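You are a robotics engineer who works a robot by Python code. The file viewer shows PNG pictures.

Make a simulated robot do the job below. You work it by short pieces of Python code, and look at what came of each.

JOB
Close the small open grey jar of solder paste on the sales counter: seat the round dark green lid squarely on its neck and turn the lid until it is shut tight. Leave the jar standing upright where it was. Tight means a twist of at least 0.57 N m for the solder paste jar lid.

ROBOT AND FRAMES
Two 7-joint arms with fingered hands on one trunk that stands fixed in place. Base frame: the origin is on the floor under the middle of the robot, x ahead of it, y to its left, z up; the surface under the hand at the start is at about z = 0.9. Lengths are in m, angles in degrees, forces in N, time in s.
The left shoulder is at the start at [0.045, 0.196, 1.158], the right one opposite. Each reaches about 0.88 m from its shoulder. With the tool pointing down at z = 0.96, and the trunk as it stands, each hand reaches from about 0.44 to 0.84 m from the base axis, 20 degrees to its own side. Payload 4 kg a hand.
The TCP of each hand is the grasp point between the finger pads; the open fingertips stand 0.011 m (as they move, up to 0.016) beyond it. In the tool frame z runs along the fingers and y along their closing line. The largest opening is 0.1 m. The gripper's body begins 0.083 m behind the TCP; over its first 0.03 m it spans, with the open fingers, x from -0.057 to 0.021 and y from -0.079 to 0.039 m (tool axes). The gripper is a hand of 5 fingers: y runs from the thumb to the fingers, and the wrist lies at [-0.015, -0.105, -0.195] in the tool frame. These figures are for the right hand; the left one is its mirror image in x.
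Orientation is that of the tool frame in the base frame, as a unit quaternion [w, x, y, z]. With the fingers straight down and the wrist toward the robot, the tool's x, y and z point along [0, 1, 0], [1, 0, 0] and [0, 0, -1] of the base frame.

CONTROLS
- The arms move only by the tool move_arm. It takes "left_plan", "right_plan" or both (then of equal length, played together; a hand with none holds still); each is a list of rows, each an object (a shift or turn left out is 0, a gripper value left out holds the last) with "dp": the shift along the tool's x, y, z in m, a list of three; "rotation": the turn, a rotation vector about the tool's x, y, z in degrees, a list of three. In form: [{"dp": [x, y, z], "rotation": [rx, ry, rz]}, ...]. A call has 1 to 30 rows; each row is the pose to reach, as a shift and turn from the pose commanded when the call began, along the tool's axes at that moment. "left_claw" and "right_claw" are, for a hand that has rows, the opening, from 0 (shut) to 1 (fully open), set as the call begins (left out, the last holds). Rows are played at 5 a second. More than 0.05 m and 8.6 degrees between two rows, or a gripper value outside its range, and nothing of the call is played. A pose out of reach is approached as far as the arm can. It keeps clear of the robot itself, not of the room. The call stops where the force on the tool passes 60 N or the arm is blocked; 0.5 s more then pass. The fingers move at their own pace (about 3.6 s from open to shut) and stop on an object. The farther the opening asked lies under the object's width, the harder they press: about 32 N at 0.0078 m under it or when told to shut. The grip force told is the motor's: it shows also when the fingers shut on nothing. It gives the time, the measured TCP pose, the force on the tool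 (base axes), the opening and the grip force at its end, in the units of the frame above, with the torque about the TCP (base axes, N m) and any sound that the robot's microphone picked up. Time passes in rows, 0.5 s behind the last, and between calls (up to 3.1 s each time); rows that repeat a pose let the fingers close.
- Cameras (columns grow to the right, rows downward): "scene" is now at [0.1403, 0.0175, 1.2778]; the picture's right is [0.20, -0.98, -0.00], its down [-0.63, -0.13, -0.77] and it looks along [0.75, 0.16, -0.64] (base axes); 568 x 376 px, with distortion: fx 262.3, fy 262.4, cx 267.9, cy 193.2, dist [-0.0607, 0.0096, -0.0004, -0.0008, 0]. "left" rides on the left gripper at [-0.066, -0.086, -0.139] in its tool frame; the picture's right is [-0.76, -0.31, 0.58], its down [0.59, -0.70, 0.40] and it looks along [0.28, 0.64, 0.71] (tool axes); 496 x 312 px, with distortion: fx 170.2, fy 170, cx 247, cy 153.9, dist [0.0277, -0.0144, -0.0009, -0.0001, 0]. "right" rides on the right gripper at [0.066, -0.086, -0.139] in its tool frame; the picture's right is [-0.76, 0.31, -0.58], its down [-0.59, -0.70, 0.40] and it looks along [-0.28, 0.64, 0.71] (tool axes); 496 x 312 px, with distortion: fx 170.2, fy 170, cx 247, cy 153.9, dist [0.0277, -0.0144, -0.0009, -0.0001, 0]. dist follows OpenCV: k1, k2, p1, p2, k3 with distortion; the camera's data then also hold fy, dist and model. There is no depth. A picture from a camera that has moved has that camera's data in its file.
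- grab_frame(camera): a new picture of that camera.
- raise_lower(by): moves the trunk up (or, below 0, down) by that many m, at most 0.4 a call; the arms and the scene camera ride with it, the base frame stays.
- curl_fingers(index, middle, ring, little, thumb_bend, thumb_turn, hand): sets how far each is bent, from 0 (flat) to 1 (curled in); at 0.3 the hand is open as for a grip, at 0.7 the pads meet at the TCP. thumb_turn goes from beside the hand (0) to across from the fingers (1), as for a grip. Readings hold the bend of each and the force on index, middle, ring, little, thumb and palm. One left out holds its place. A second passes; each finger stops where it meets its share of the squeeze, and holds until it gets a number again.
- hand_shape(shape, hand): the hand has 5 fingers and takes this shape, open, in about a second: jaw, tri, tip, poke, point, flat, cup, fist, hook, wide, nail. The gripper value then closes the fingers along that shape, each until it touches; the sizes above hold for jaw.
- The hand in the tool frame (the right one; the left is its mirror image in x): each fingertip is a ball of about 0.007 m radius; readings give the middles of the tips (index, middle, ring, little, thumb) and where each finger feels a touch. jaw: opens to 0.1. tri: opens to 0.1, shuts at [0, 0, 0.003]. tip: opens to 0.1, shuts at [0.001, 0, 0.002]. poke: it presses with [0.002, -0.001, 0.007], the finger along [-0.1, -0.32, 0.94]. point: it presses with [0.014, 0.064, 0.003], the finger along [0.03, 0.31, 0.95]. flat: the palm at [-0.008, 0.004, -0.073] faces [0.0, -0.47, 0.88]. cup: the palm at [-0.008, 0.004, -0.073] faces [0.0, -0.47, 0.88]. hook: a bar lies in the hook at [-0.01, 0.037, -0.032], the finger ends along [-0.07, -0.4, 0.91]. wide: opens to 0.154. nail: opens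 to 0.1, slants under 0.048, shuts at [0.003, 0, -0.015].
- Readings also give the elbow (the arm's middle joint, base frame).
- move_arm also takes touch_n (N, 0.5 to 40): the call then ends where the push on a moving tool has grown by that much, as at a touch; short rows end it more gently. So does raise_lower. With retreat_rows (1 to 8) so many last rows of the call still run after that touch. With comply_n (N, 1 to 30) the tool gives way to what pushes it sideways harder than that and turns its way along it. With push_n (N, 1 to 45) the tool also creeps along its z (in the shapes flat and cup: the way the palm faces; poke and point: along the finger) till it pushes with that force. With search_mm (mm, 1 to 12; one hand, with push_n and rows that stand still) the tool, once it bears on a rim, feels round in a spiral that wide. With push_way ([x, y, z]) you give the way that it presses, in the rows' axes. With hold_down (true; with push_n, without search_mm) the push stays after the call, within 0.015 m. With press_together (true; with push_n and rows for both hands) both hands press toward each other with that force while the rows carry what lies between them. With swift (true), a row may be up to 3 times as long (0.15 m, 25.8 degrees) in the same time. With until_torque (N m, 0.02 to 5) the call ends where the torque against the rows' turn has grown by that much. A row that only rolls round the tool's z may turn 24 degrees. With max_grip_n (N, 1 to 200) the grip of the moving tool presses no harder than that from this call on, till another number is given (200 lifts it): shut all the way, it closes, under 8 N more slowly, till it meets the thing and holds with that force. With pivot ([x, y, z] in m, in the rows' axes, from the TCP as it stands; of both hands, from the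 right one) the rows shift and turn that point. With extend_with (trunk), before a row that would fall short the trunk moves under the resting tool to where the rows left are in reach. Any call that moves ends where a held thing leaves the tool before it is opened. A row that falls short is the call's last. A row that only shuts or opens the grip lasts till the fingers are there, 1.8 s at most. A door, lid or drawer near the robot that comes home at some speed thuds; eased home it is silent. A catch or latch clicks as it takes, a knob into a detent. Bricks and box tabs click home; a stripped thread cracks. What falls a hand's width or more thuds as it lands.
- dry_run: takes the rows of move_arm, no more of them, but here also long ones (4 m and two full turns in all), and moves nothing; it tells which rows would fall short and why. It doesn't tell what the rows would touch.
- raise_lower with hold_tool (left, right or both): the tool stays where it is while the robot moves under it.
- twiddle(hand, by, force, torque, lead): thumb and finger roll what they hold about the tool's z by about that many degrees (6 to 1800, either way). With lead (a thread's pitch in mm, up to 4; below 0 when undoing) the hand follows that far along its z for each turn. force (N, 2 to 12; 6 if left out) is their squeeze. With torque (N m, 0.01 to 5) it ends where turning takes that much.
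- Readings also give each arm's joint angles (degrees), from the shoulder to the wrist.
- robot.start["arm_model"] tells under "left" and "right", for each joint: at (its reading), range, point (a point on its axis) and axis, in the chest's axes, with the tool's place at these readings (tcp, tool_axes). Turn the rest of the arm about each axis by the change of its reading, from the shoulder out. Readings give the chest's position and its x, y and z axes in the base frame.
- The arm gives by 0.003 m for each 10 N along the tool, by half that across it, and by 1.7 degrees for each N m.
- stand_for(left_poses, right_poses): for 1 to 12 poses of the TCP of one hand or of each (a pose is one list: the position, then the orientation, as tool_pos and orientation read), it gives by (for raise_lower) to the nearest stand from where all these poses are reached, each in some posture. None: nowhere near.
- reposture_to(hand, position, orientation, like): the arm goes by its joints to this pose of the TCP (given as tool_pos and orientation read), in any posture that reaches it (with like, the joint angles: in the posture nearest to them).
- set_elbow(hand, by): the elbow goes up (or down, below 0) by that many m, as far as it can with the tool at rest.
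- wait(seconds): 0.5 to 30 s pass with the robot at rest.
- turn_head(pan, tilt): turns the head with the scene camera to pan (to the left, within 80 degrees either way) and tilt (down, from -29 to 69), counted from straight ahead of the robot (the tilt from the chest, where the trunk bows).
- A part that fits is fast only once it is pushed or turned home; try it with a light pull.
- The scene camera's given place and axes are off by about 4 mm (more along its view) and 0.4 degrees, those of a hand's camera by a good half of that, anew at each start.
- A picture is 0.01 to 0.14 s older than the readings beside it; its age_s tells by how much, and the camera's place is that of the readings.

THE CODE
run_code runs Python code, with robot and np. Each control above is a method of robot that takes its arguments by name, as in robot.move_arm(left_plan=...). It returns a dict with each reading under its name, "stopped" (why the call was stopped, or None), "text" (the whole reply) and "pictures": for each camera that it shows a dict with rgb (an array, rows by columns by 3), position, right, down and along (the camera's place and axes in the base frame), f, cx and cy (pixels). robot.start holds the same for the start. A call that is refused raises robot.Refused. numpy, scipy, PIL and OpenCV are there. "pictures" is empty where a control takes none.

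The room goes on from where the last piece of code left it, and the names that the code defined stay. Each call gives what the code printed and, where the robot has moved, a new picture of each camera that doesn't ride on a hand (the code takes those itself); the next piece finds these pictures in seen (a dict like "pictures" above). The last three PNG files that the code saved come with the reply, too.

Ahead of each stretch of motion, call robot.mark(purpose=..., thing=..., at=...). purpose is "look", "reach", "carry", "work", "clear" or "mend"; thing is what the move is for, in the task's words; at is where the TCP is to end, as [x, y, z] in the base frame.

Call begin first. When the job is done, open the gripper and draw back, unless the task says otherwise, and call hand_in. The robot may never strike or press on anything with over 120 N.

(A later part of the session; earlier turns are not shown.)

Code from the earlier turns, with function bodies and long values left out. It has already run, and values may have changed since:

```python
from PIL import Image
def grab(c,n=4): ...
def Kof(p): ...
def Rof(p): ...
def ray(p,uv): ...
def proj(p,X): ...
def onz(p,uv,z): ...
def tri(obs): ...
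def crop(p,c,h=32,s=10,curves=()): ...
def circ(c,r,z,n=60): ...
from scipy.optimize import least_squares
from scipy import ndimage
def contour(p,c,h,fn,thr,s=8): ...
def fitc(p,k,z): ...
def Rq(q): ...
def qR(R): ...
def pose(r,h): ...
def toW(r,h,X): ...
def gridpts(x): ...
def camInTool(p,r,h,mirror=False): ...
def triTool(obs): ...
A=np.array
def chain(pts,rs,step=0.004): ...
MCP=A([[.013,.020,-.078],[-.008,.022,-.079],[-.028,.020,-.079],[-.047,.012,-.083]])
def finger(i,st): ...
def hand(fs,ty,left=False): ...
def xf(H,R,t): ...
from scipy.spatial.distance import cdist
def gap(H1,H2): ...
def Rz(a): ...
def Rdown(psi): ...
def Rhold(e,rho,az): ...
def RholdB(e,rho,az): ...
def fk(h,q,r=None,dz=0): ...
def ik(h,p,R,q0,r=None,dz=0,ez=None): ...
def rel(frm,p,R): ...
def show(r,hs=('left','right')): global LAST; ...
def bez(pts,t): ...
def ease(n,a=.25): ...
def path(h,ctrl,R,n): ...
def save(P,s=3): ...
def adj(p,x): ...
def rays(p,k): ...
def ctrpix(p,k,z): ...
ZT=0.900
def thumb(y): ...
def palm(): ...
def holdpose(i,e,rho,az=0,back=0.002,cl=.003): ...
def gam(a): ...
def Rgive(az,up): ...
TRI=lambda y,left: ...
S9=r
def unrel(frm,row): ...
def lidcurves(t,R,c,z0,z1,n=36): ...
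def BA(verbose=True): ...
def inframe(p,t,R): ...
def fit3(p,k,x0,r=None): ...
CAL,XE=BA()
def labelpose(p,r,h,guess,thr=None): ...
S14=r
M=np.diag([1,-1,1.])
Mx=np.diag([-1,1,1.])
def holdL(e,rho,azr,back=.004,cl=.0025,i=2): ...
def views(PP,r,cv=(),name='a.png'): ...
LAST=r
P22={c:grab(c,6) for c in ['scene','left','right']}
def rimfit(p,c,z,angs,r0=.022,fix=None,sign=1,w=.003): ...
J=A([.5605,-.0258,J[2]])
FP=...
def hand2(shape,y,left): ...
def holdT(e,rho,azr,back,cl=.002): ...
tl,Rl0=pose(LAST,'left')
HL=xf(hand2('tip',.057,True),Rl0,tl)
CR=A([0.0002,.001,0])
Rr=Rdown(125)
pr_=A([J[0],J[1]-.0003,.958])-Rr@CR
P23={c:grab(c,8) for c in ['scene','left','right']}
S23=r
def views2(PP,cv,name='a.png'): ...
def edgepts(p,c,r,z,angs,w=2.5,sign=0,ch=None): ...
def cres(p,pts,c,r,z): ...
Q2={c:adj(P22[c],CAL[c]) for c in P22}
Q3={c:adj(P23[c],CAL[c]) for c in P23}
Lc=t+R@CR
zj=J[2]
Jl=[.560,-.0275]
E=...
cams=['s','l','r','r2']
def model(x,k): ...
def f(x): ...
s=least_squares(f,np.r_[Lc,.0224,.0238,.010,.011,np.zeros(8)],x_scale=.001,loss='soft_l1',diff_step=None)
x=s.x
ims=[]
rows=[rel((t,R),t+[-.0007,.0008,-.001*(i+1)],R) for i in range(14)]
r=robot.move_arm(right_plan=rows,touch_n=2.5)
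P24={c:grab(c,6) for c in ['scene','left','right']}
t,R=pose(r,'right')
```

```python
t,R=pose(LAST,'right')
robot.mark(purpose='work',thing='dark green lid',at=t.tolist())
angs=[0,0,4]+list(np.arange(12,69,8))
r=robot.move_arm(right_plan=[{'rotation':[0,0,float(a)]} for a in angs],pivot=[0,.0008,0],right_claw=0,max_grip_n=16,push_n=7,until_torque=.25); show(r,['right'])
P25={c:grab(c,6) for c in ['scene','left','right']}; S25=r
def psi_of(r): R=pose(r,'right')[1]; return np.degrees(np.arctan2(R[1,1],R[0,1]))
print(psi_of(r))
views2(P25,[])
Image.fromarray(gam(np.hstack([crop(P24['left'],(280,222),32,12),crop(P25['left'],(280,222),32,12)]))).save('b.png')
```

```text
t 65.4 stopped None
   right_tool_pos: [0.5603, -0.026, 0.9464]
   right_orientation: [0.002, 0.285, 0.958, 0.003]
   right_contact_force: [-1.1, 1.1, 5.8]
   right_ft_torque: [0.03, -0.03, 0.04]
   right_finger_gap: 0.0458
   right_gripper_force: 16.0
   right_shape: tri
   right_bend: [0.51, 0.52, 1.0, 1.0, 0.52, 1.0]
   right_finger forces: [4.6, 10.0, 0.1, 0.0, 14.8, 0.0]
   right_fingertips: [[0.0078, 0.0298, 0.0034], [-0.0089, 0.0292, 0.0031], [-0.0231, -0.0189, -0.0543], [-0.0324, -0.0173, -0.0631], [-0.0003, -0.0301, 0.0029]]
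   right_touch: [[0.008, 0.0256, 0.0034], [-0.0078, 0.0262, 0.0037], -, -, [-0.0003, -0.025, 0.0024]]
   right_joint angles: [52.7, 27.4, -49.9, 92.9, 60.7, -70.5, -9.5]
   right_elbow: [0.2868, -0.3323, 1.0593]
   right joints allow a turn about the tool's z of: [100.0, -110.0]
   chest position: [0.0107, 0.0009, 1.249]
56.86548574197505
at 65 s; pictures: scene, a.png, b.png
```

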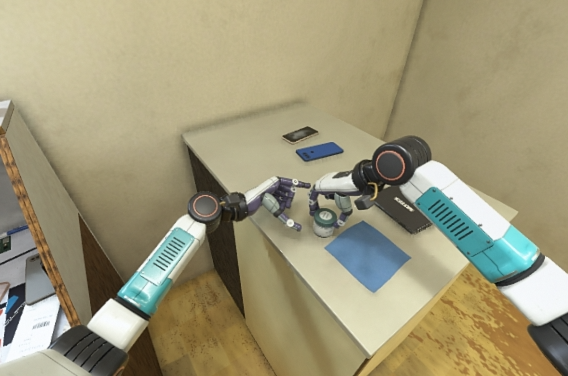

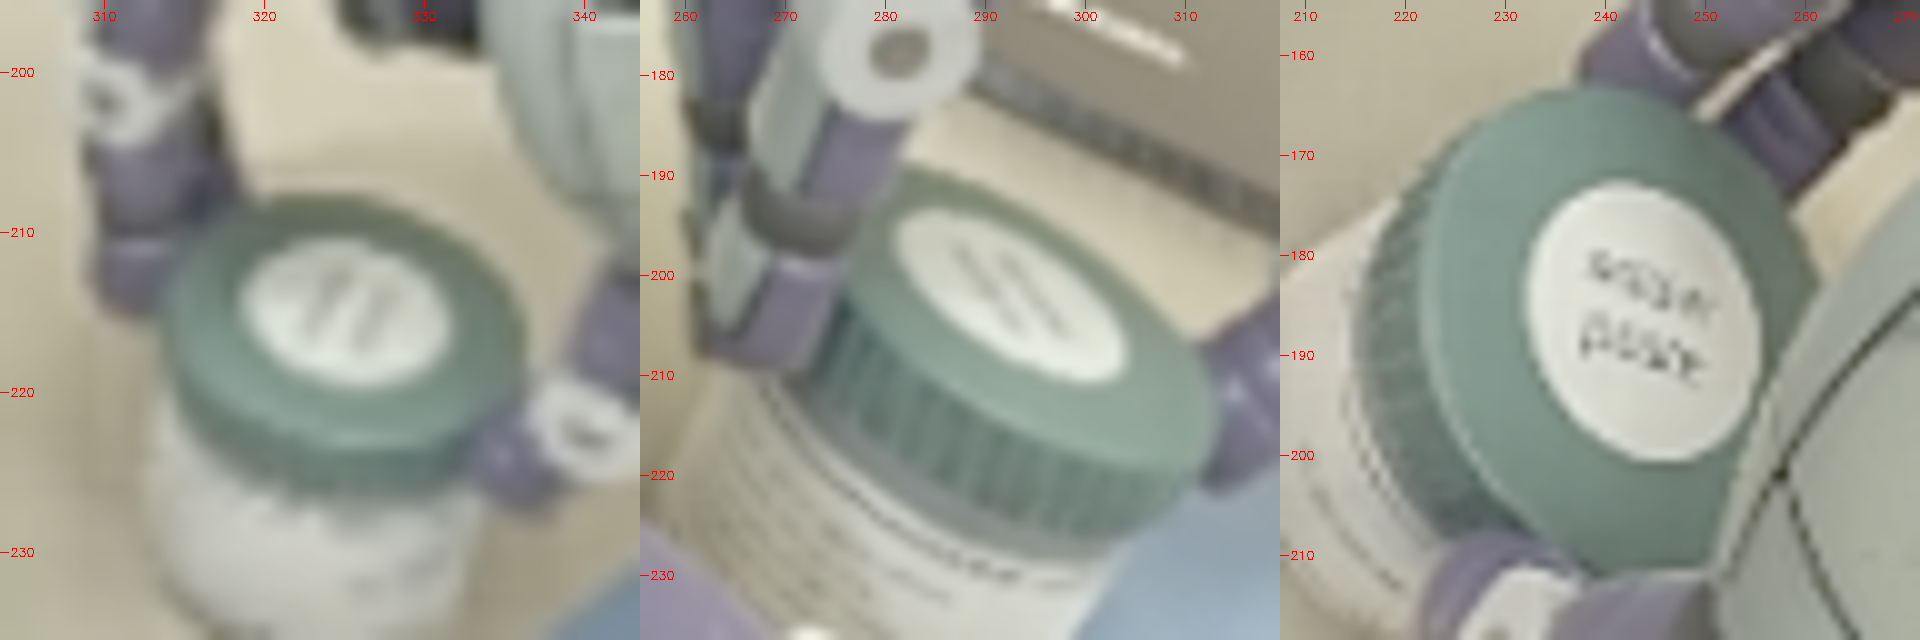

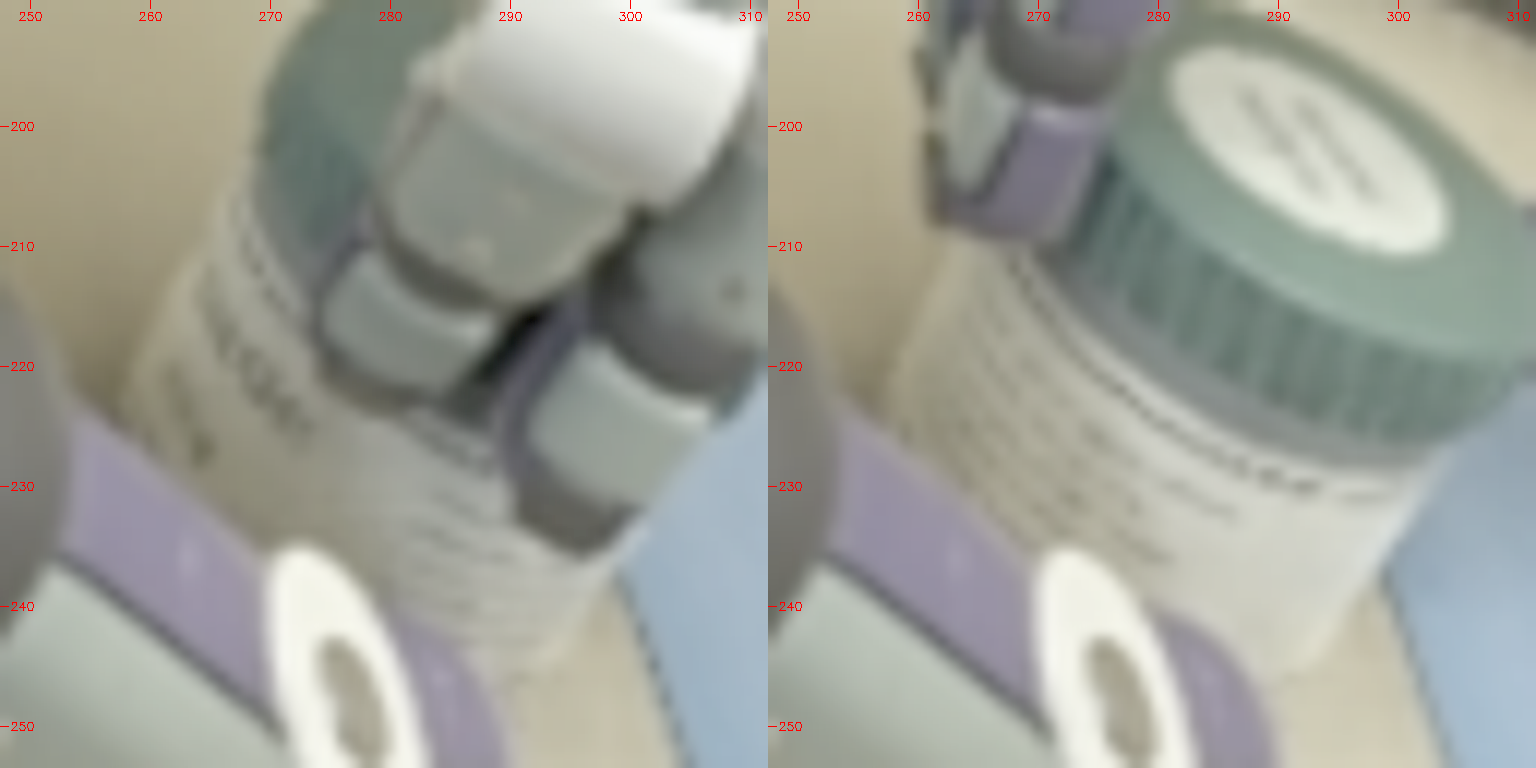

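```python
def hand2(shape,y,left):
    o=palm()+thumb(-y)
    d=y-.031
    o+=chain([MCP[0],[.010 if shape=='tri' else .006,.034+.5*d,-.033],[.0085 if shape=='tri' else .001,y,.004]],[.011,.0105,.0072])
    if shape=='tri': o+=chain([MCP[1],[-.009,.050+.5*d,-.036],[-.009,y,.004]],[.011,.0105,.0072])
    for i in ((2,3) if shape=='tri' else (1,2,3)): o+=chain([MCP[i]]+FP[i],[.011,.011,.008,.007])
    o=A(o)
    if left:o[:,0]*=-1
    return o
def holdT(e,rho,azr,back,cl=.002):
    Rl=M@Rhold(e,rho,azr)@Mx
    yd=Rl[:,1]*[1,1,0]; yn=np.linalg.norm(yd); fw=np.cross(yd/yn,[0,0,1])
    t=-Rl@A([0,0,.0035])-back*fw; t[2]=0
    y=np.sqrt(.0315**2-back**2)/yn
    H=xf(hand2('tip',y,True),Rl,t+[J[0],J[1],0])
    on=((H[:,0]-.30)-(H[:,1]+.115))*.707>-H[:,3]*.8
    low=np.where(on,H[:,2]-H[:,3],1);k=low.argmin(); t[2]=cl-low[k]
    p=t+[J[0],J[1],ZT]
    return xf(hand2('tip',y,True),Rl,p),Rl,p,(Rl@[0,y,.004]+t)[2],(Rl@[0,-y,.0035]+t)[2],y
ps2=np.arange(-50,131,10)
RW=[np.vstack([xf(hand2('tri',y,False),Rdown(s),[J[0],J[1],.9455]) for y in (.030,.036)]) for s in ps2]
print(ps2)
for back in (.015,.02,.024,.028):
    for e,rho in ((34,10),(37,10),(37,15),(40,10),(37,20)):
        H,Rl,p,ha,hb,y=holdT(e,rho,75,back)
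        print(back,e,rho,p.round(3),round(ha,3),round(hb,3),round(y,3),(A([gap(H,W) for W in RW])*1000).round().astype(int).tolist())
```

```text
[-50 -40 -30 -20 -10   0  10  20  30  40  50  60  70  80  90 100 110 120 130]
0.015 34 10 [ 0.557 -0.008  0.923] 0.025 0.017 0.028 [8, 5, 3, 3, 6, 4, 0, -3, -8, -12, -10, -9, -12, -10, -8, -4, -2, 0, 2]
0.015 37 10 [ 0.557 -0.008  0.92 ] 0.021 0.014 0.028 [9, 6, 4, 5, 8, 6, 2, -2, -7, -11, -10, -8, -11, -10, -8, -5, -2, 0, 2]
0.015 37 15 [ 0.558 -0.008  0.919] 0.022 0.011 0.028 [10, 8, 8, 9, 9, 4, 0, -4, -9, -12, -10, -10, -12, -11, -10, -6, -1, 1, 4]
0.015 40 10 [ 0.558 -0.008  0.917] 0.018 0.011 0.028 [8, 6, 5, 7, 10, 8, 3, -1, -6, -10, -9, -7, -10, -10, -9, -7, -3, 0, 3]
0.015 37 20 [ 0.559 -0.008  0.919] 0.025 0.009 0.029 [11, 9, 10, 10, 5, 1, -3, -7, -11, -14, -10, -13, -14, -14, -12, -8, -3, 1, 4]
0.02 34 10 [ 0.556 -0.003  0.923] 0.024 0.017 0.025 [6, 3, 3, 5, 9, 9, 5, 1, -3, -8, -10, -6, -9, -10, -5, -1, 3, 4, 2]
0.02 37 10 [ 0.557 -0.003  0.92 ] 0.021 0.014 0.025 [8, 5, 5, 7, 11, 11, 7, 2, -2, -7, -9, -6, -8, -8, -5, -2, 3, 4, 4]
0.02 37 15 [ 0.558 -0.003  0.919] 0.021 0.011 0.025 [10, 8, 9, 11, 13, 9, 5, 1, -4, -9, -10, -6, -10, -9, -7, -3, 2, 5, 7]
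0.02 40 10 [ 0.557 -0.003  0.917] 0.017 0.011 0.025 [9, 7, 7, 9, 12, 9, 8, 3, -1, -6, -8, -5, -7, -8, -6, -3, 1, 4, 6]
0.02 37 20 [ 0.559 -0.003  0.919] 0.023 0.01 0.025 [11, 10, 11, 14, 11, 7, 3, -2, -6, -11, -11, -8, -12, -10, -8, -5, 1, 5, 8]
0.024 34 10 [0.556 0.001 0.923] 0.024 0.018 0.021 [4, 3, 4, 8, 12, 14, 9, 5, 1, -4, -8, -7, -5, -9, -7, -2, 4, 3, 3]
0.024 37 10 [0.556 0.001 0.92 ] 0.02 0.015 0.021 [6, 5, 6, 9, 14, 13, 11, 6, 2, -3, -7, -7, -4, -7, -6, -1, 5, 5, 4]
0.024 37 15 [0.557 0.001 0.919] 0.02 0.012 0.021 [9, 8, 10, 13, 17, 14, 9, 5, 1, -4, -8, -7, -6, -8, -6, -1, 4, 8, 8]
0.024 40 10 [0.556 0.001 0.917] 0.017 0.012 0.021 [8, 7, 8, 11, 15, 10, 10, 8, 3, -2, -6, -6, -4, -6, -5, -1, 4, 7, 6]
0.024 37 20 [0.559 0.001 0.917] 0.021 0.009 0.021 [11, 11, 13, 16, 17, 12, 8, 3, -1, -6, -9, -7, -7, -9, -6, -2, 4, 9, 11]
0.028 34 10 [0.555 0.005 0.923] 0.023 0.019 0.015 [3, 3, 6, 11, 16, 20, 15, 11, 6, 2, -4, -7, -5, -5, -7, -4, 1, 2, 4]
0.028 37 10 [0.555 0.005 0.92 ] 0.019 0.016 0.015 [5, 5, 8, 12, 17, 15, 16, 12, 7, 2, -3, -6, -4, -4, -6, -3, 2, 4, 5]
0.028 37 15 [0.557 0.005 0.919] 0.019 0.013 0.015 [7, 8, 11, 15, 20, 20, 15, 10, 6, 1, -4, -6, -4, -5, -6, -3, 3, 7, 9]
0.028 40 10 [0.556 0.004 0.917] 0.016 0.012 0.015 [6, 7, 10, 14, 19, 11, 12, 13, 8, 3, -2, -5, -3, -3, -5, -2, 3, 6, 7]
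0.028 37 20 [0.558 0.005 0.917] 0.019 0.011 0.015 [10, 12, 15, 19, 23, 19, 14, 9, 5, 0, -5, -7, -4, -6, -6, -2, 3, 9, 11]
at 65 s; pictures: none, as the robot has not moved
```

```python
angs=[0,0,0,0,3,9,16,23,30,35]
r=robot.move_arm(right_plan=[{'rotation':[0,0,float(a)]} for a in angs],pivot=[0,.0005,0],right_claw=0,max_grip_n=26,push_n=20,until_torque=.45); show(r,['right'])
P26={c:grab(c,6) for c in ['scene','left','right']}; S26=r
print(psi_of(r))
views2(P26,[])
Image.fromarray(gam(np.hstack([crop(P25['left'],(284,220),32,12),crop(P26['left'],(284,220),32,12)]))).save('b.png')
```

```text
t 67.8 stopped None
   right_tool_pos: [0.5603, -0.0255, 0.9439]
   right_orientation: [0.004, 0.56, 0.828, 0.006]
   right_contact_force: [-1.4, -0.4, 19.0]
   right_ft_torque: [0.01, -0.12, 0.06]
   right_finger_gap: 0.04
   right_gripper_force: 26.0
   right_shape: tri
   right_bend: [0.52, 0.52, 1.0, 1.0, 0.58, 1.0]
   right_finger forces: [10.2, 14.9, 0.1, 0.0, 27.4, 0.0]
   right_fingertips: [[0.0092, 0.0291, 0.0043], [-0.0091, 0.0292, 0.0038], [-0.0231, -0.0189, -0.0543], [-0.0324, -0.0173, -0.0631], [-0.0024, -0.0297, 0.002]]
   right_touch: [[0.0091, 0.0239, 0.0042], [-0.0065, 0.0249, 0.0033], -, -, [-0.0007, -0.0244, 0.0034]]
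   right_joint angles: [47.9, 23.9, -49.5, 101.8, 31.7, -79.8, 31.4]
   right_elbow: [0.278, -0.3131, 1.0372]
   right joints allow a turn about the tool's z of: [60.0, -140.0]
   chest position: [0.0098, -0.0003, 1.2469]
21.85674067151612
at 68 s; pictures: scene, a.png, b.png
```

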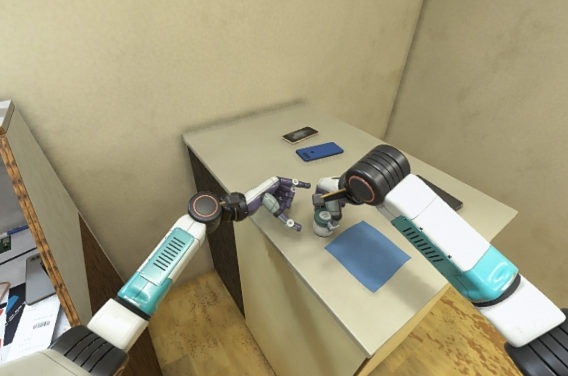

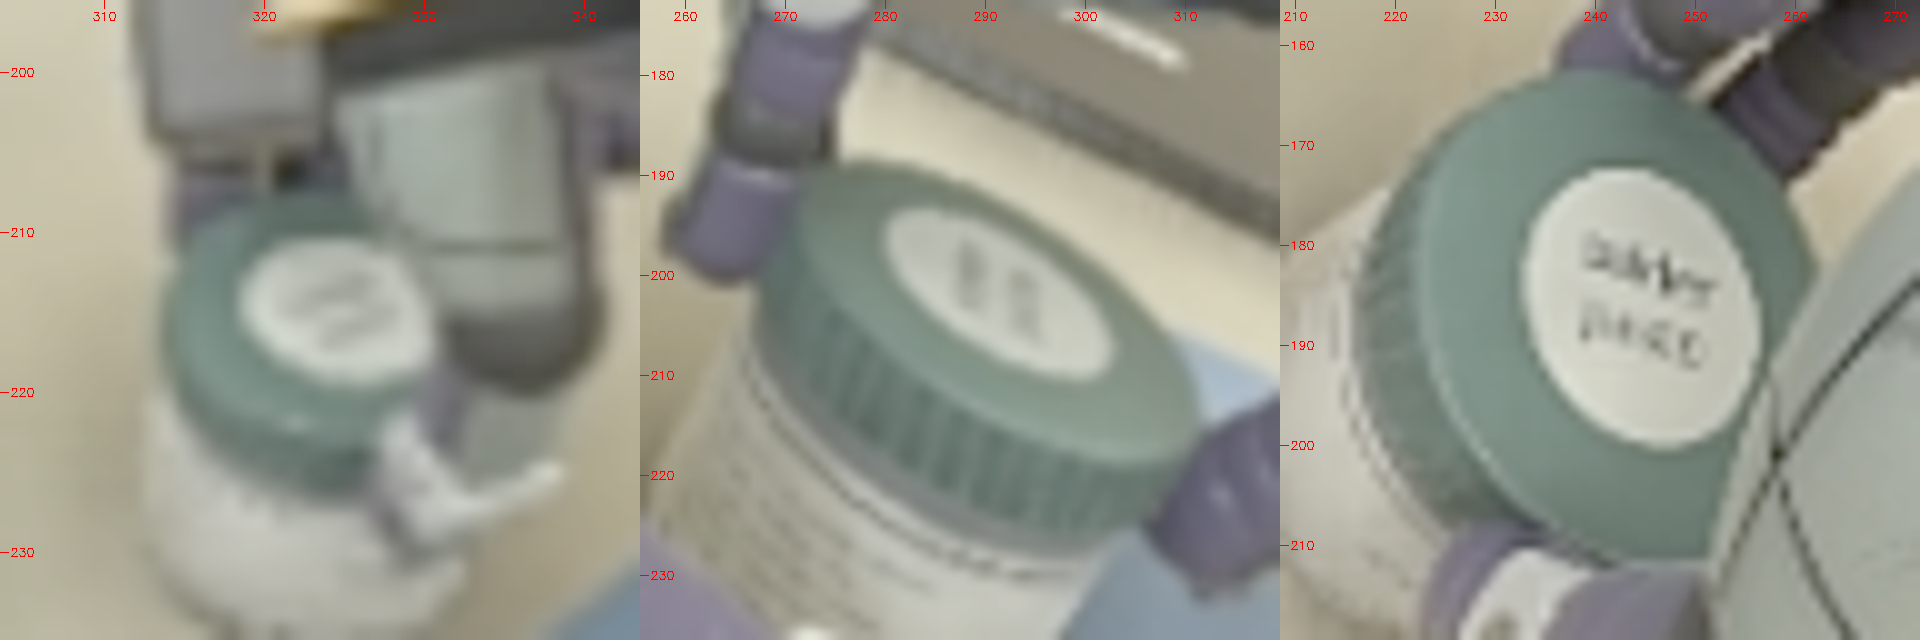

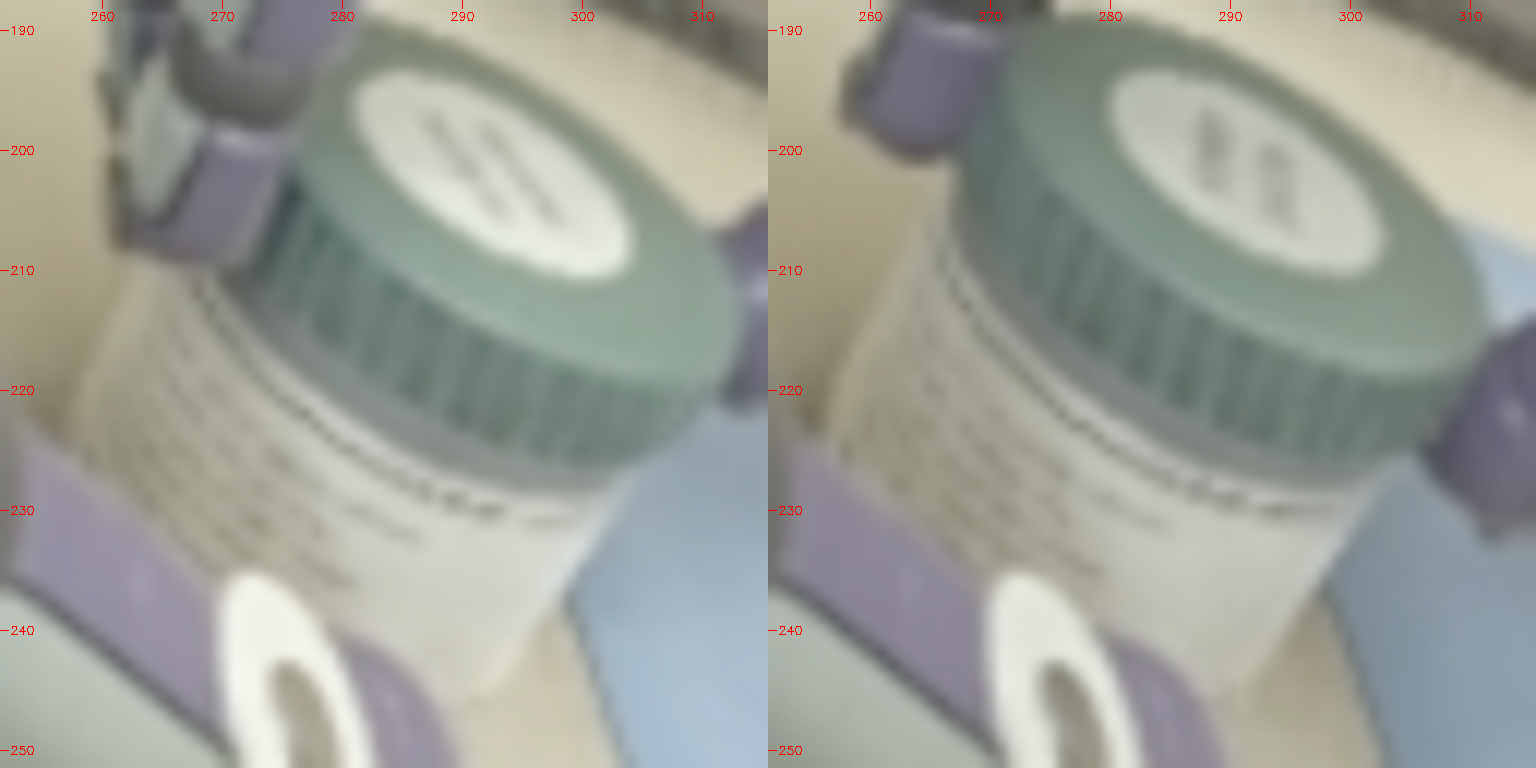

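```python
angs=[4,12,20.4,28.8,37.2,45.6,54,60]
r=robot.move_arm(right_plan=[{'rotation':[0,0,float(a)]} for a in angs],pivot=[0,.0005,0],push_n=20,until_torque=.15); show(r,['right'])
P27={c:grab(c,6) for c in ['scene','left','right']}; S27=r
print(psi_of(r))
views2(P27,[])
Image.fromarray(gam(np.hstack([crop(P26['left'],(284,220),32,12),crop(P27['left'],(284,220),32,12)]))).save('b.png')
```

```text
t 69.8 stopped None
   right_tool_pos: [0.5605, -0.0258, 0.9441]
   right_orientation: [0.003, 0.9, 0.437, 0.009]
   right_contact_force: [0.0, 1.6, 19.6]
   right_ft_torque: [-0.12, -0.06, 0.04]
   right_finger_gap: 0.0399
   right_gripper_force: 26.4
   right_shape: tri
   right_bend: [0.52, 0.52, 1.0, 1.0, 0.58, 1.0]
   right_finger forces: [10.5, 15.3, 0.1, 0.1, 26.8, 0.0]
   right_fingertips: [[0.0094, 0.0301, 0.0034], [-0.0091, 0.0292, 0.0038], [-0.0231, -0.0189, -0.0543], [-0.0324, -0.0173, -0.0631], [-0.0024, -0.0297, 0.002]]
   right_touch: [[0.0084, 0.0248, 0.0041], [-0.0069, 0.0249, 0.0041], -, -, [-0.0007, -0.025, 0.0025]]
   right_joint angles: [46.8, 5.7, -48.4, 92.5, -1.7, -112.7, 77.1]
   right_elbow: [0.2867, -0.208, 1.0157]
   right joints allow a turn about the tool's z of: [30.0, -200.0]
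   chest position: [0.0102, -0.0001, 1.2469]
-38.20685224655028
at 70 s; pictures: scene, a.png, b.png
```

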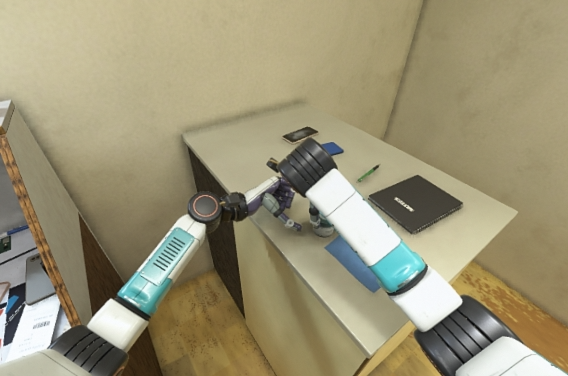

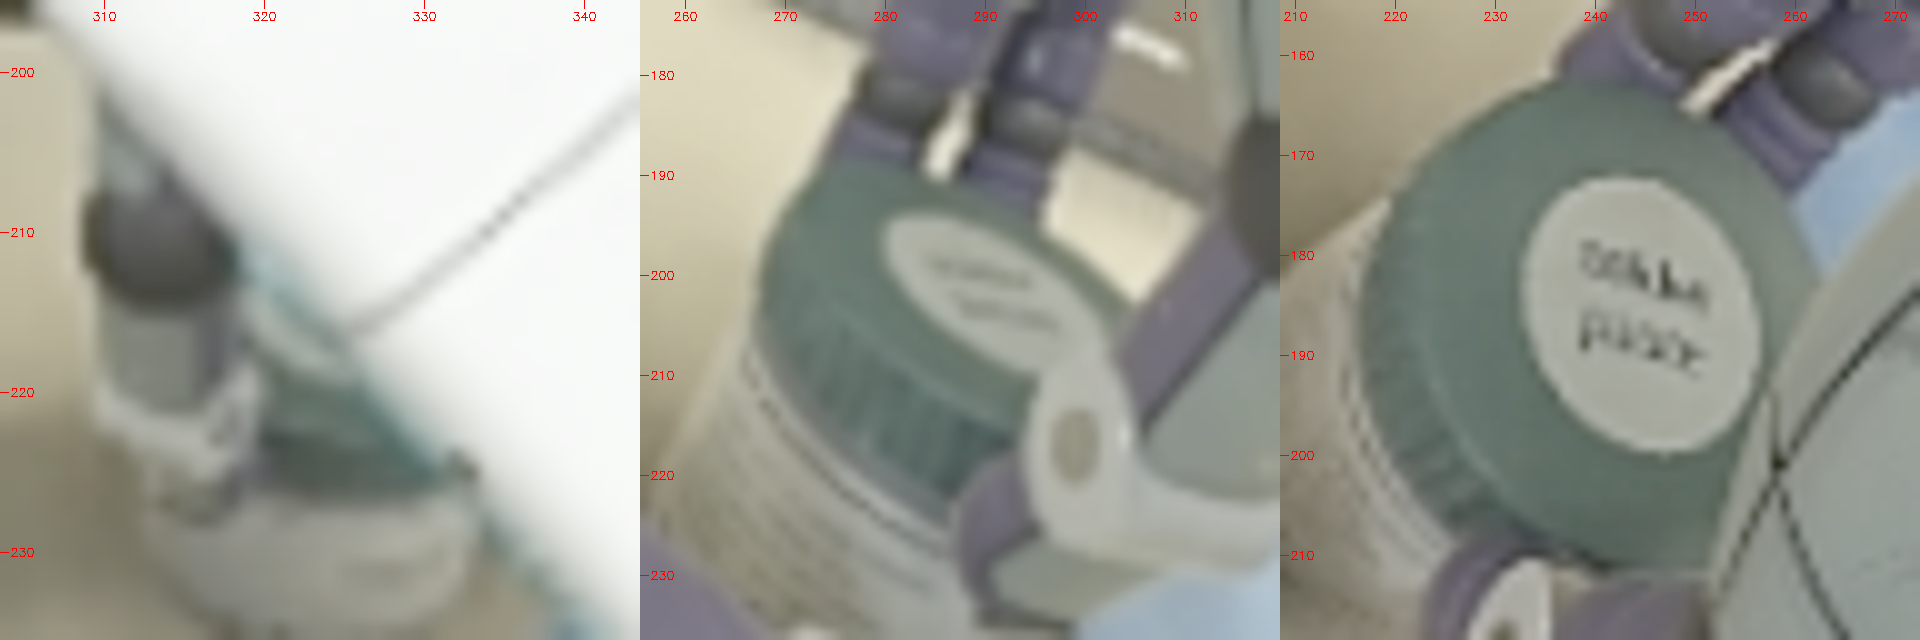

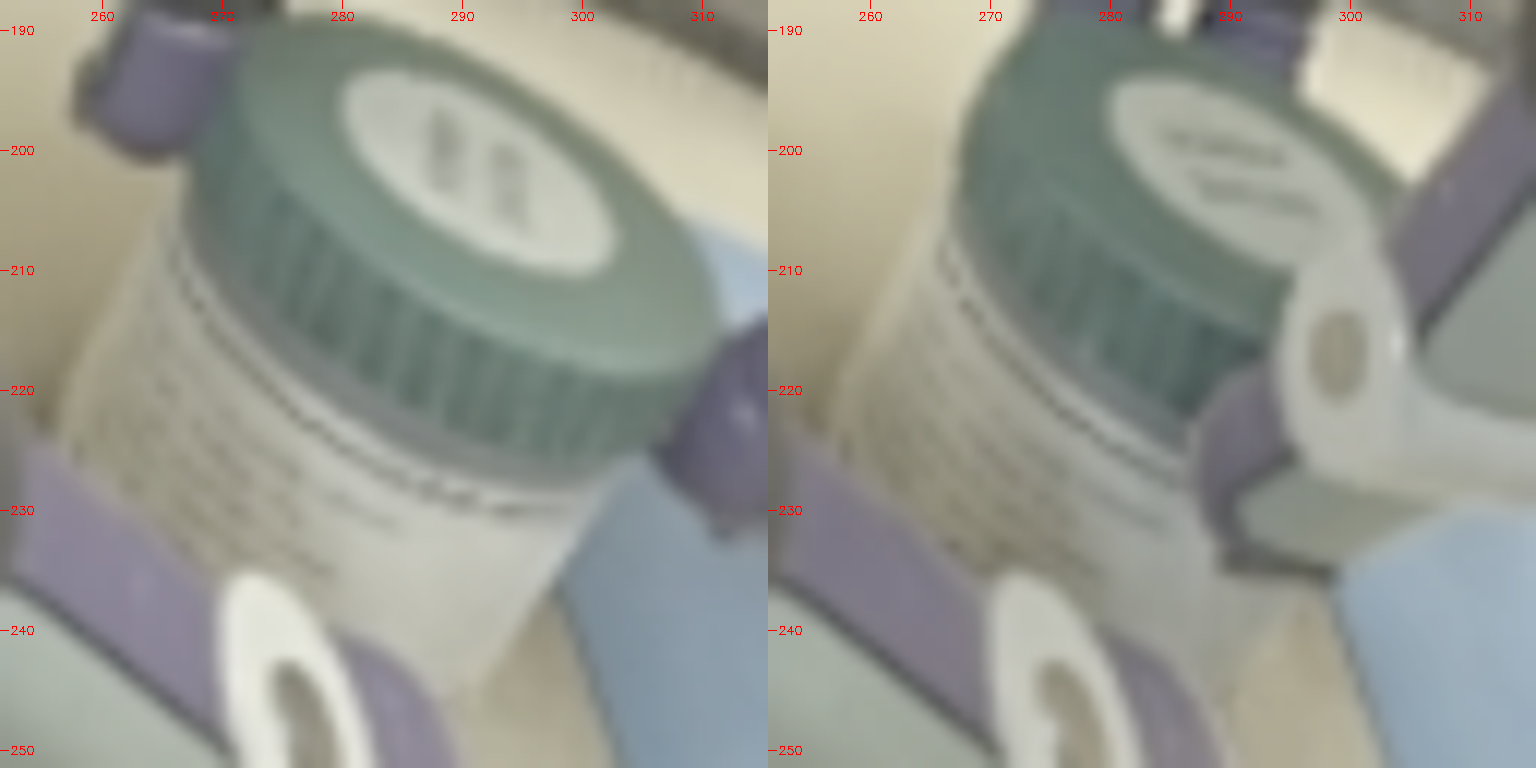

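```python
def windback(to,lift=.007):
    d=to-psi_of(LAST); n=int(np.ceil(d/17.5))
    rows=[{'dp':[0,0,-lift]}]*3+[{'dp':[0,0,-lift],'rotation':[0,0,float(-d*s)]} for s in ease(n,.2)]
    r=robot.move_arm(right_plan=rows,right_claw=.6); show(r,['right']); print(psi_of(r)); return r
r=windback(125)
P28={c:grab(c,6) for c in ['scene','left','right']}; S28=r
print(labelpose(P28['right'],r,'right',[0,0,-.001]))
views2(P28,[])
```

```text
t 72.7 stopped None
   right_tool_pos: [0.5593, -0.0266, 0.9391]
   right_orientation: [-0.001, -0.302, 0.953, 0.003]
   right_contact_force: [-0.1, 0.8, 0.2]
   right_ft_torque: [0.02, -0.02, 0.03]
   right_finger_gap: 0.0619
   right_gripper_force: 0.2
   right_shape: tri
   right_bend: [0.46, 0.46, 0.94, 0.96, 0.45, 1.0]
   right_finger forces: [0.0, 0.0, 0.0, 0.1, 0.0, 0.0]
   right_fingertips: [[0.0088, 0.037, 0.004], [-0.009, 0.0367, 0.0045], [-0.0225, -0.0162, -0.0404], [-0.0328, -0.0163, -0.0484], [-0.0001, -0.0383, 0.0028]]
   right_joint angles: [66.7, 12.3, -54.1, 53.1, 89.7, -97.8, -89.8]
   right_elbow: [0.3457, -0.244, 1.1186]
   right joints allow a turn about the tool's z of: [170.0, -40.0]
   chest position: [0.0123, 0.0003, 1.2485]
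125.16617720615322
(array([-0.0055,  0.0046, -0.0018]), array([-6.3, -1.6]), np.float64(0.01408), np.float64(8.38))
at 73 s; pictures: scene, a.png
```

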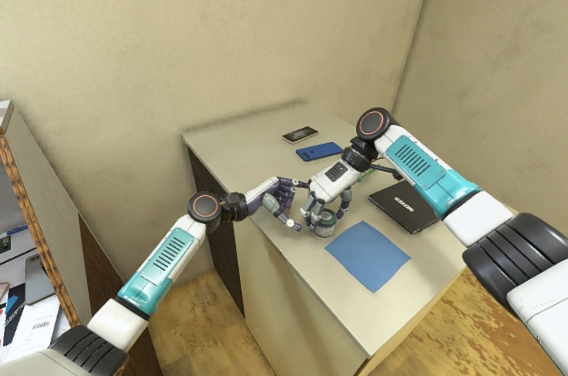

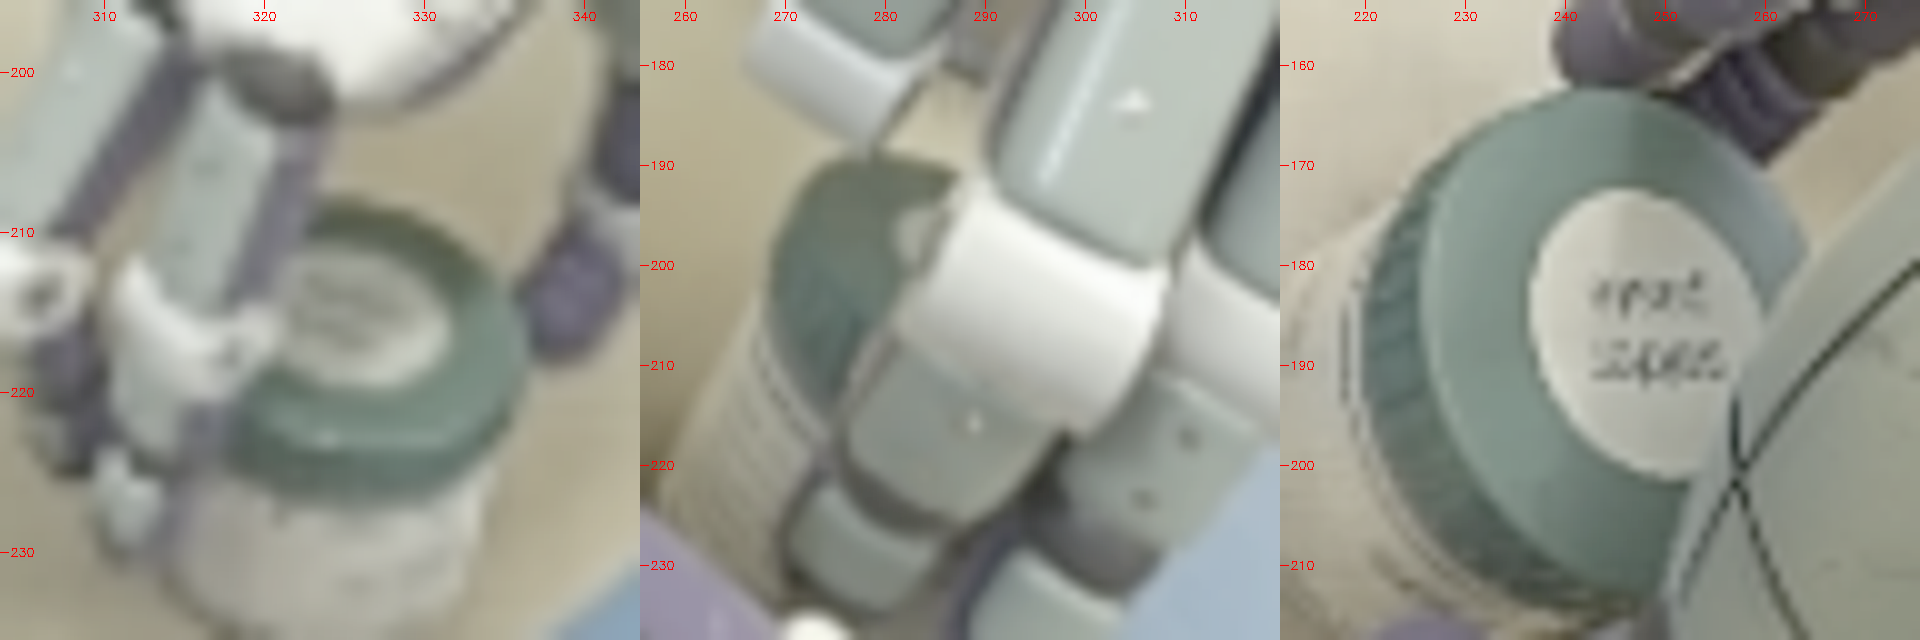

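```python
t,R=pose(LAST,'right')
r=robot.move_arm(right_plan=[rel((t,R),t+(A([.5607,-.0265,.947])-t)*s,Rdown(125)) for s in (.6,1)],right_claw=.54); print(r['right_tool_pos'])
r=robot.move_arm(right_plan=[{'dp':[0,0,0]}]*3,right_claw=0,max_grip_n=24); show(r,['right'])
Pg=grab('right'); print(labelpose(Pg,r,'right',[0,0,-.001]))
if r['right_gripper_force']>18 and abs(r['right_tool_pos'][2]-.9465)<.0018:
    angs=[0,0,0,0,0]+list(163*ease(14,.15))
    r=robot.move_arm(right_plan=[{'rotation':[0,0,float(a)]} for a in angs],push_n=20,until_torque=.14); show(r,['right']); print(psi_of(r))
P29={c:grab(c,6) for c in ['scene','left','right']}; S29=r
views2(P29,[])
Image.fromarray(gam(np.hstack([crop(P27['left'],(284,220),32,12),crop(P29['left'],(284,220),32,12)]))).save('b.png')
```

```text
[0.561, -0.027, 0.9475]
t 75.0 stopped None
   right_tool_pos: [0.5611, -0.0272, 0.9475]
   right_orientation: [-0.002, -0.301, 0.954, -0.003]
   right_contact_force: [0.5, 0.2, -0.1]
   right_mean force: [0.11, -0.01, 0.15]
   right_ft_torque: [0.01, 0.01, 0.02]
   right_finger_gap: 0.0421
   right_gripper_force: 23.9
   right_shape: tri
   right_bend: [0.51, 0.51, 1.0, 1.0, 0.55, 1.0]
   right_finger forces: [10.2, 11.7, 0.0, 0.0, 21.5, 0.0]
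   right_fingertips: [[0.0093, 0.0301, 0.0046], [-0.0092, 0.0305, 0.0039], [-0.0229, -0.0201, -0.0526], [-0.0319, -0.018, -0.0608], [-0.0007, -0.0292, 0.0033]]
   right_touch: [[0.0067, 0.0266, 0.004], [-0.0069, 0.0266, 0.0037], -, -, [-0.0006, -0.0239, 0.0031]]
   right_joint angles: [67.4, 12.1, -54.1, 53.1, 89.6, -98.5, -89.0]
   right_elbow: [0.3477, -0.2434, 1.121]
   right joints allow a turn about the tool's z of: [270.0, -40.0]
   chest position: [0.0124, 0.0003, 1.2485]
(array([0.0004, 0.0032, 0.0004]), array([ 0.5, -1.1]), np.float64(0.01408), np.float64(1.51))
t 79.1 stopped None
   right_tool_pos: [0.5618, -0.0242, 0.9415]
   right_orientation: [0.003, 0.898, 0.44, 0.006]
   right_contact_force: [0.2, 1.8, 20.2]
   right_ft_torque: [0.04, 0.13, 0.07]
   right_finger_gap: 0.0427
   right_gripper_force: 24.6
   right_shape: tri
   right_bend: [0.51, 0.52, 1.0, 1.0, 0.55, 1.0]
   right_finger forces: [11.1, 14.7, 0.1, 0.0, 24.7, 0.0]
   right_fingertips: [[0.0093, 0.0301, 0.0046], [-0.0081, 0.0298, 0.0027], [-0.0225, -0.0198, -0.0553], [-0.0322, -0.0166, -0.0629], [-0.0009, -0.0292, 0.0019]]
   right_touch: [[0.0077, 0.0267, 0.0037], [-0.0075, 0.0267, 0.0031], -, -, [-0.0005, -0.0244, 0.0023]]
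   right_joint angles: [46.3, 5.0, -47.6, 91.7, -2.8, -112.2, 75.9]
   right_elbow: [0.2862, -0.2021, 1.0137]
   right joints allow a turn about the tool's z of: [30.0, -200.0]
   chest position: [0.0099, 0.001, 1.2475]
-37.79483651879839
at 79 s; pictures: scene, a.png, b.png
```

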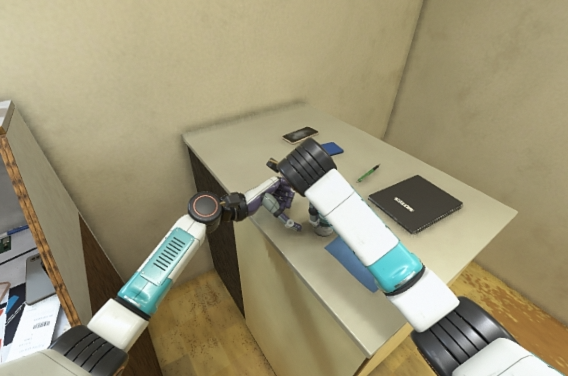

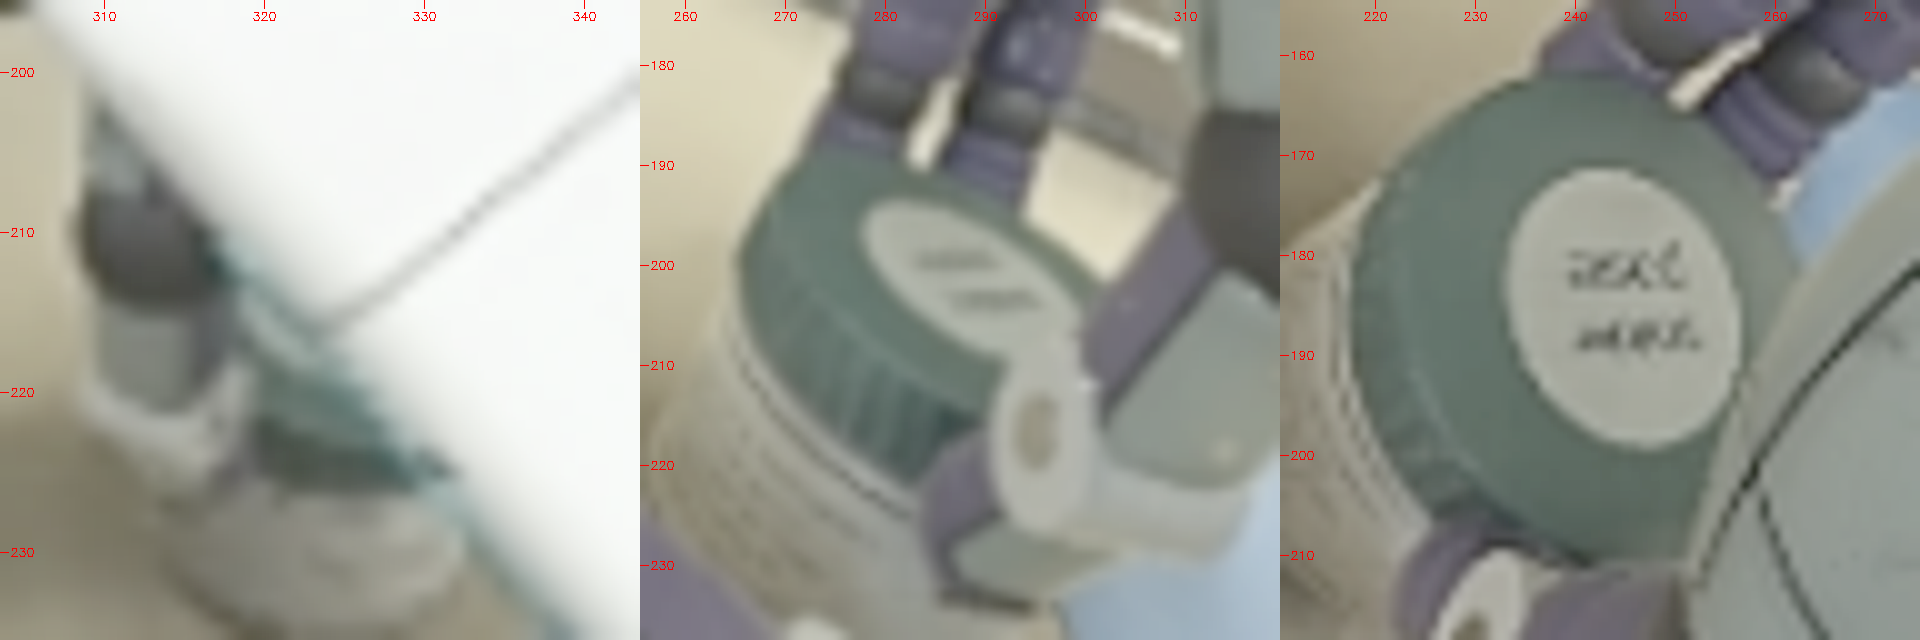

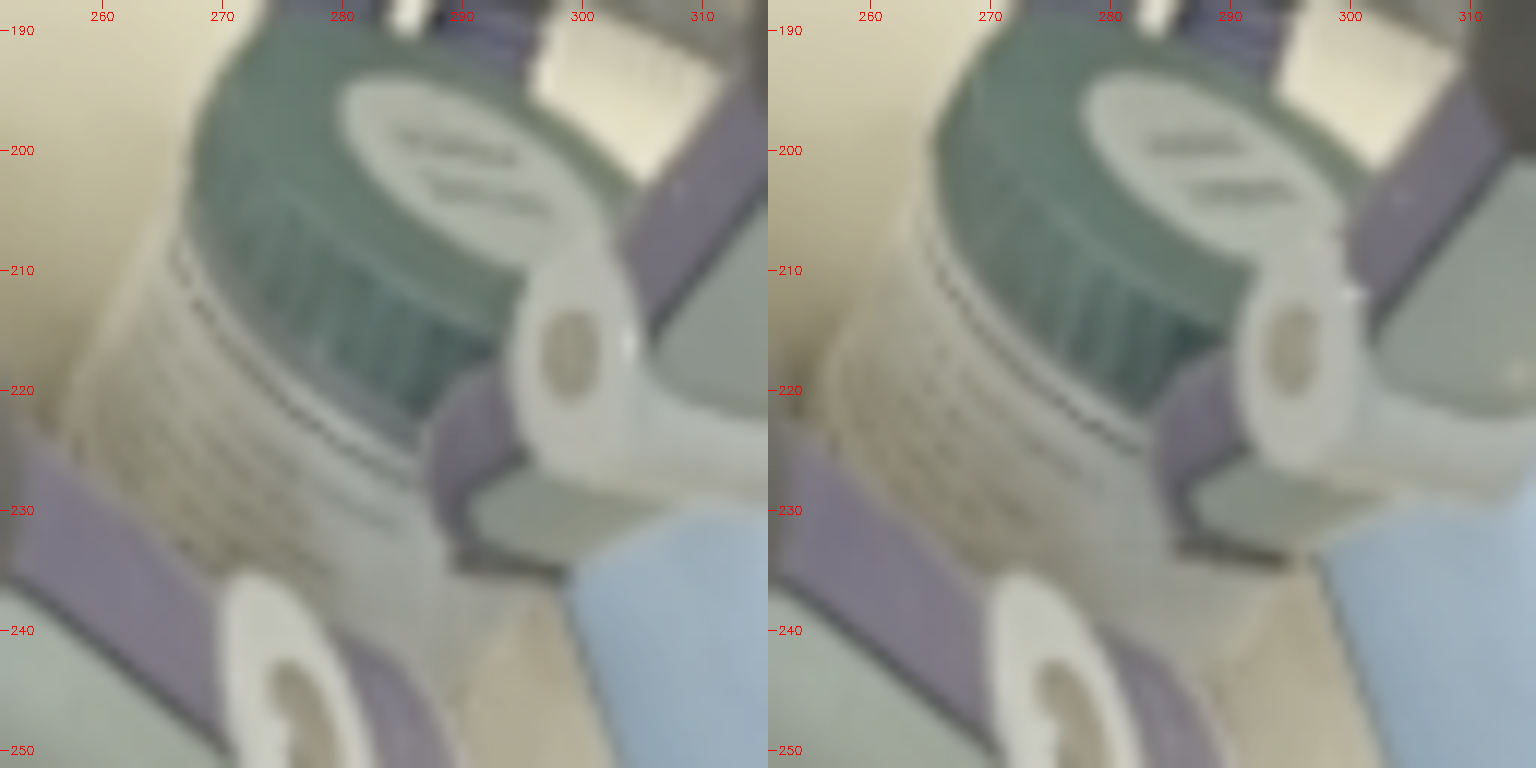

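```python
r=windback(125,lift=.015)
P30={c:grab(c,4) for c in ['scene','left','right']}; S30=r
lp_=labelpose(P30['right'],r,'right',[0,0,-.001]); print(lp_)
t,R=pose(r,'right'); print('lid top',t+R@lp_[0])
views2(P30,[])
```

```text
t 82.3 stopped None
   right_tool_pos: [0.5609, -0.0262, 0.946]
   right_orientation: [0.0, -0.298, 0.955, -0.003]
   right_contact_force: [-0.4, -1.1, 0.3]
   right_ft_torque: [0.0, -0.01, -0.01]
   right_finger_gap: 0.0624
   right_gripper_force: 0.0
   right_shape: tri
   right_bend: [0.46, 0.46, 0.94, 0.96, 0.45, 1.0]
   right_finger forces: [0.1, 0.0, 0.1, 0.0, 0.0, 0.1]
   right_fingertips: [[0.009, 0.0364, 0.0038], [-0.0089, 0.0369, 0.003], [-0.0239, -0.017, -0.0406], [-0.0328, -0.0159, -0.0491], [0.0004, -0.0379, 0.0032]]
   right_joint angles: [66.9, 11.9, -53.0, 53.2, 88.3, -98.5, -88.8]
   right_elbow: [0.3464, -0.2415, 1.1172]
   right joints allow a turn about the tool's z of: [270.0, -40.0]
   chest position: [0.0115, -0.0001, 1.2498]
124.66051039891862
(array([ 0.0004, -0.0016,  0.0002]), array([-0.3,  0.1]), np.float64(0.01408), np.float64(1.22))
lid top [ 0.56148127 -0.02774466  0.94580988]
at 82 s; pictures: scene, a.png
```

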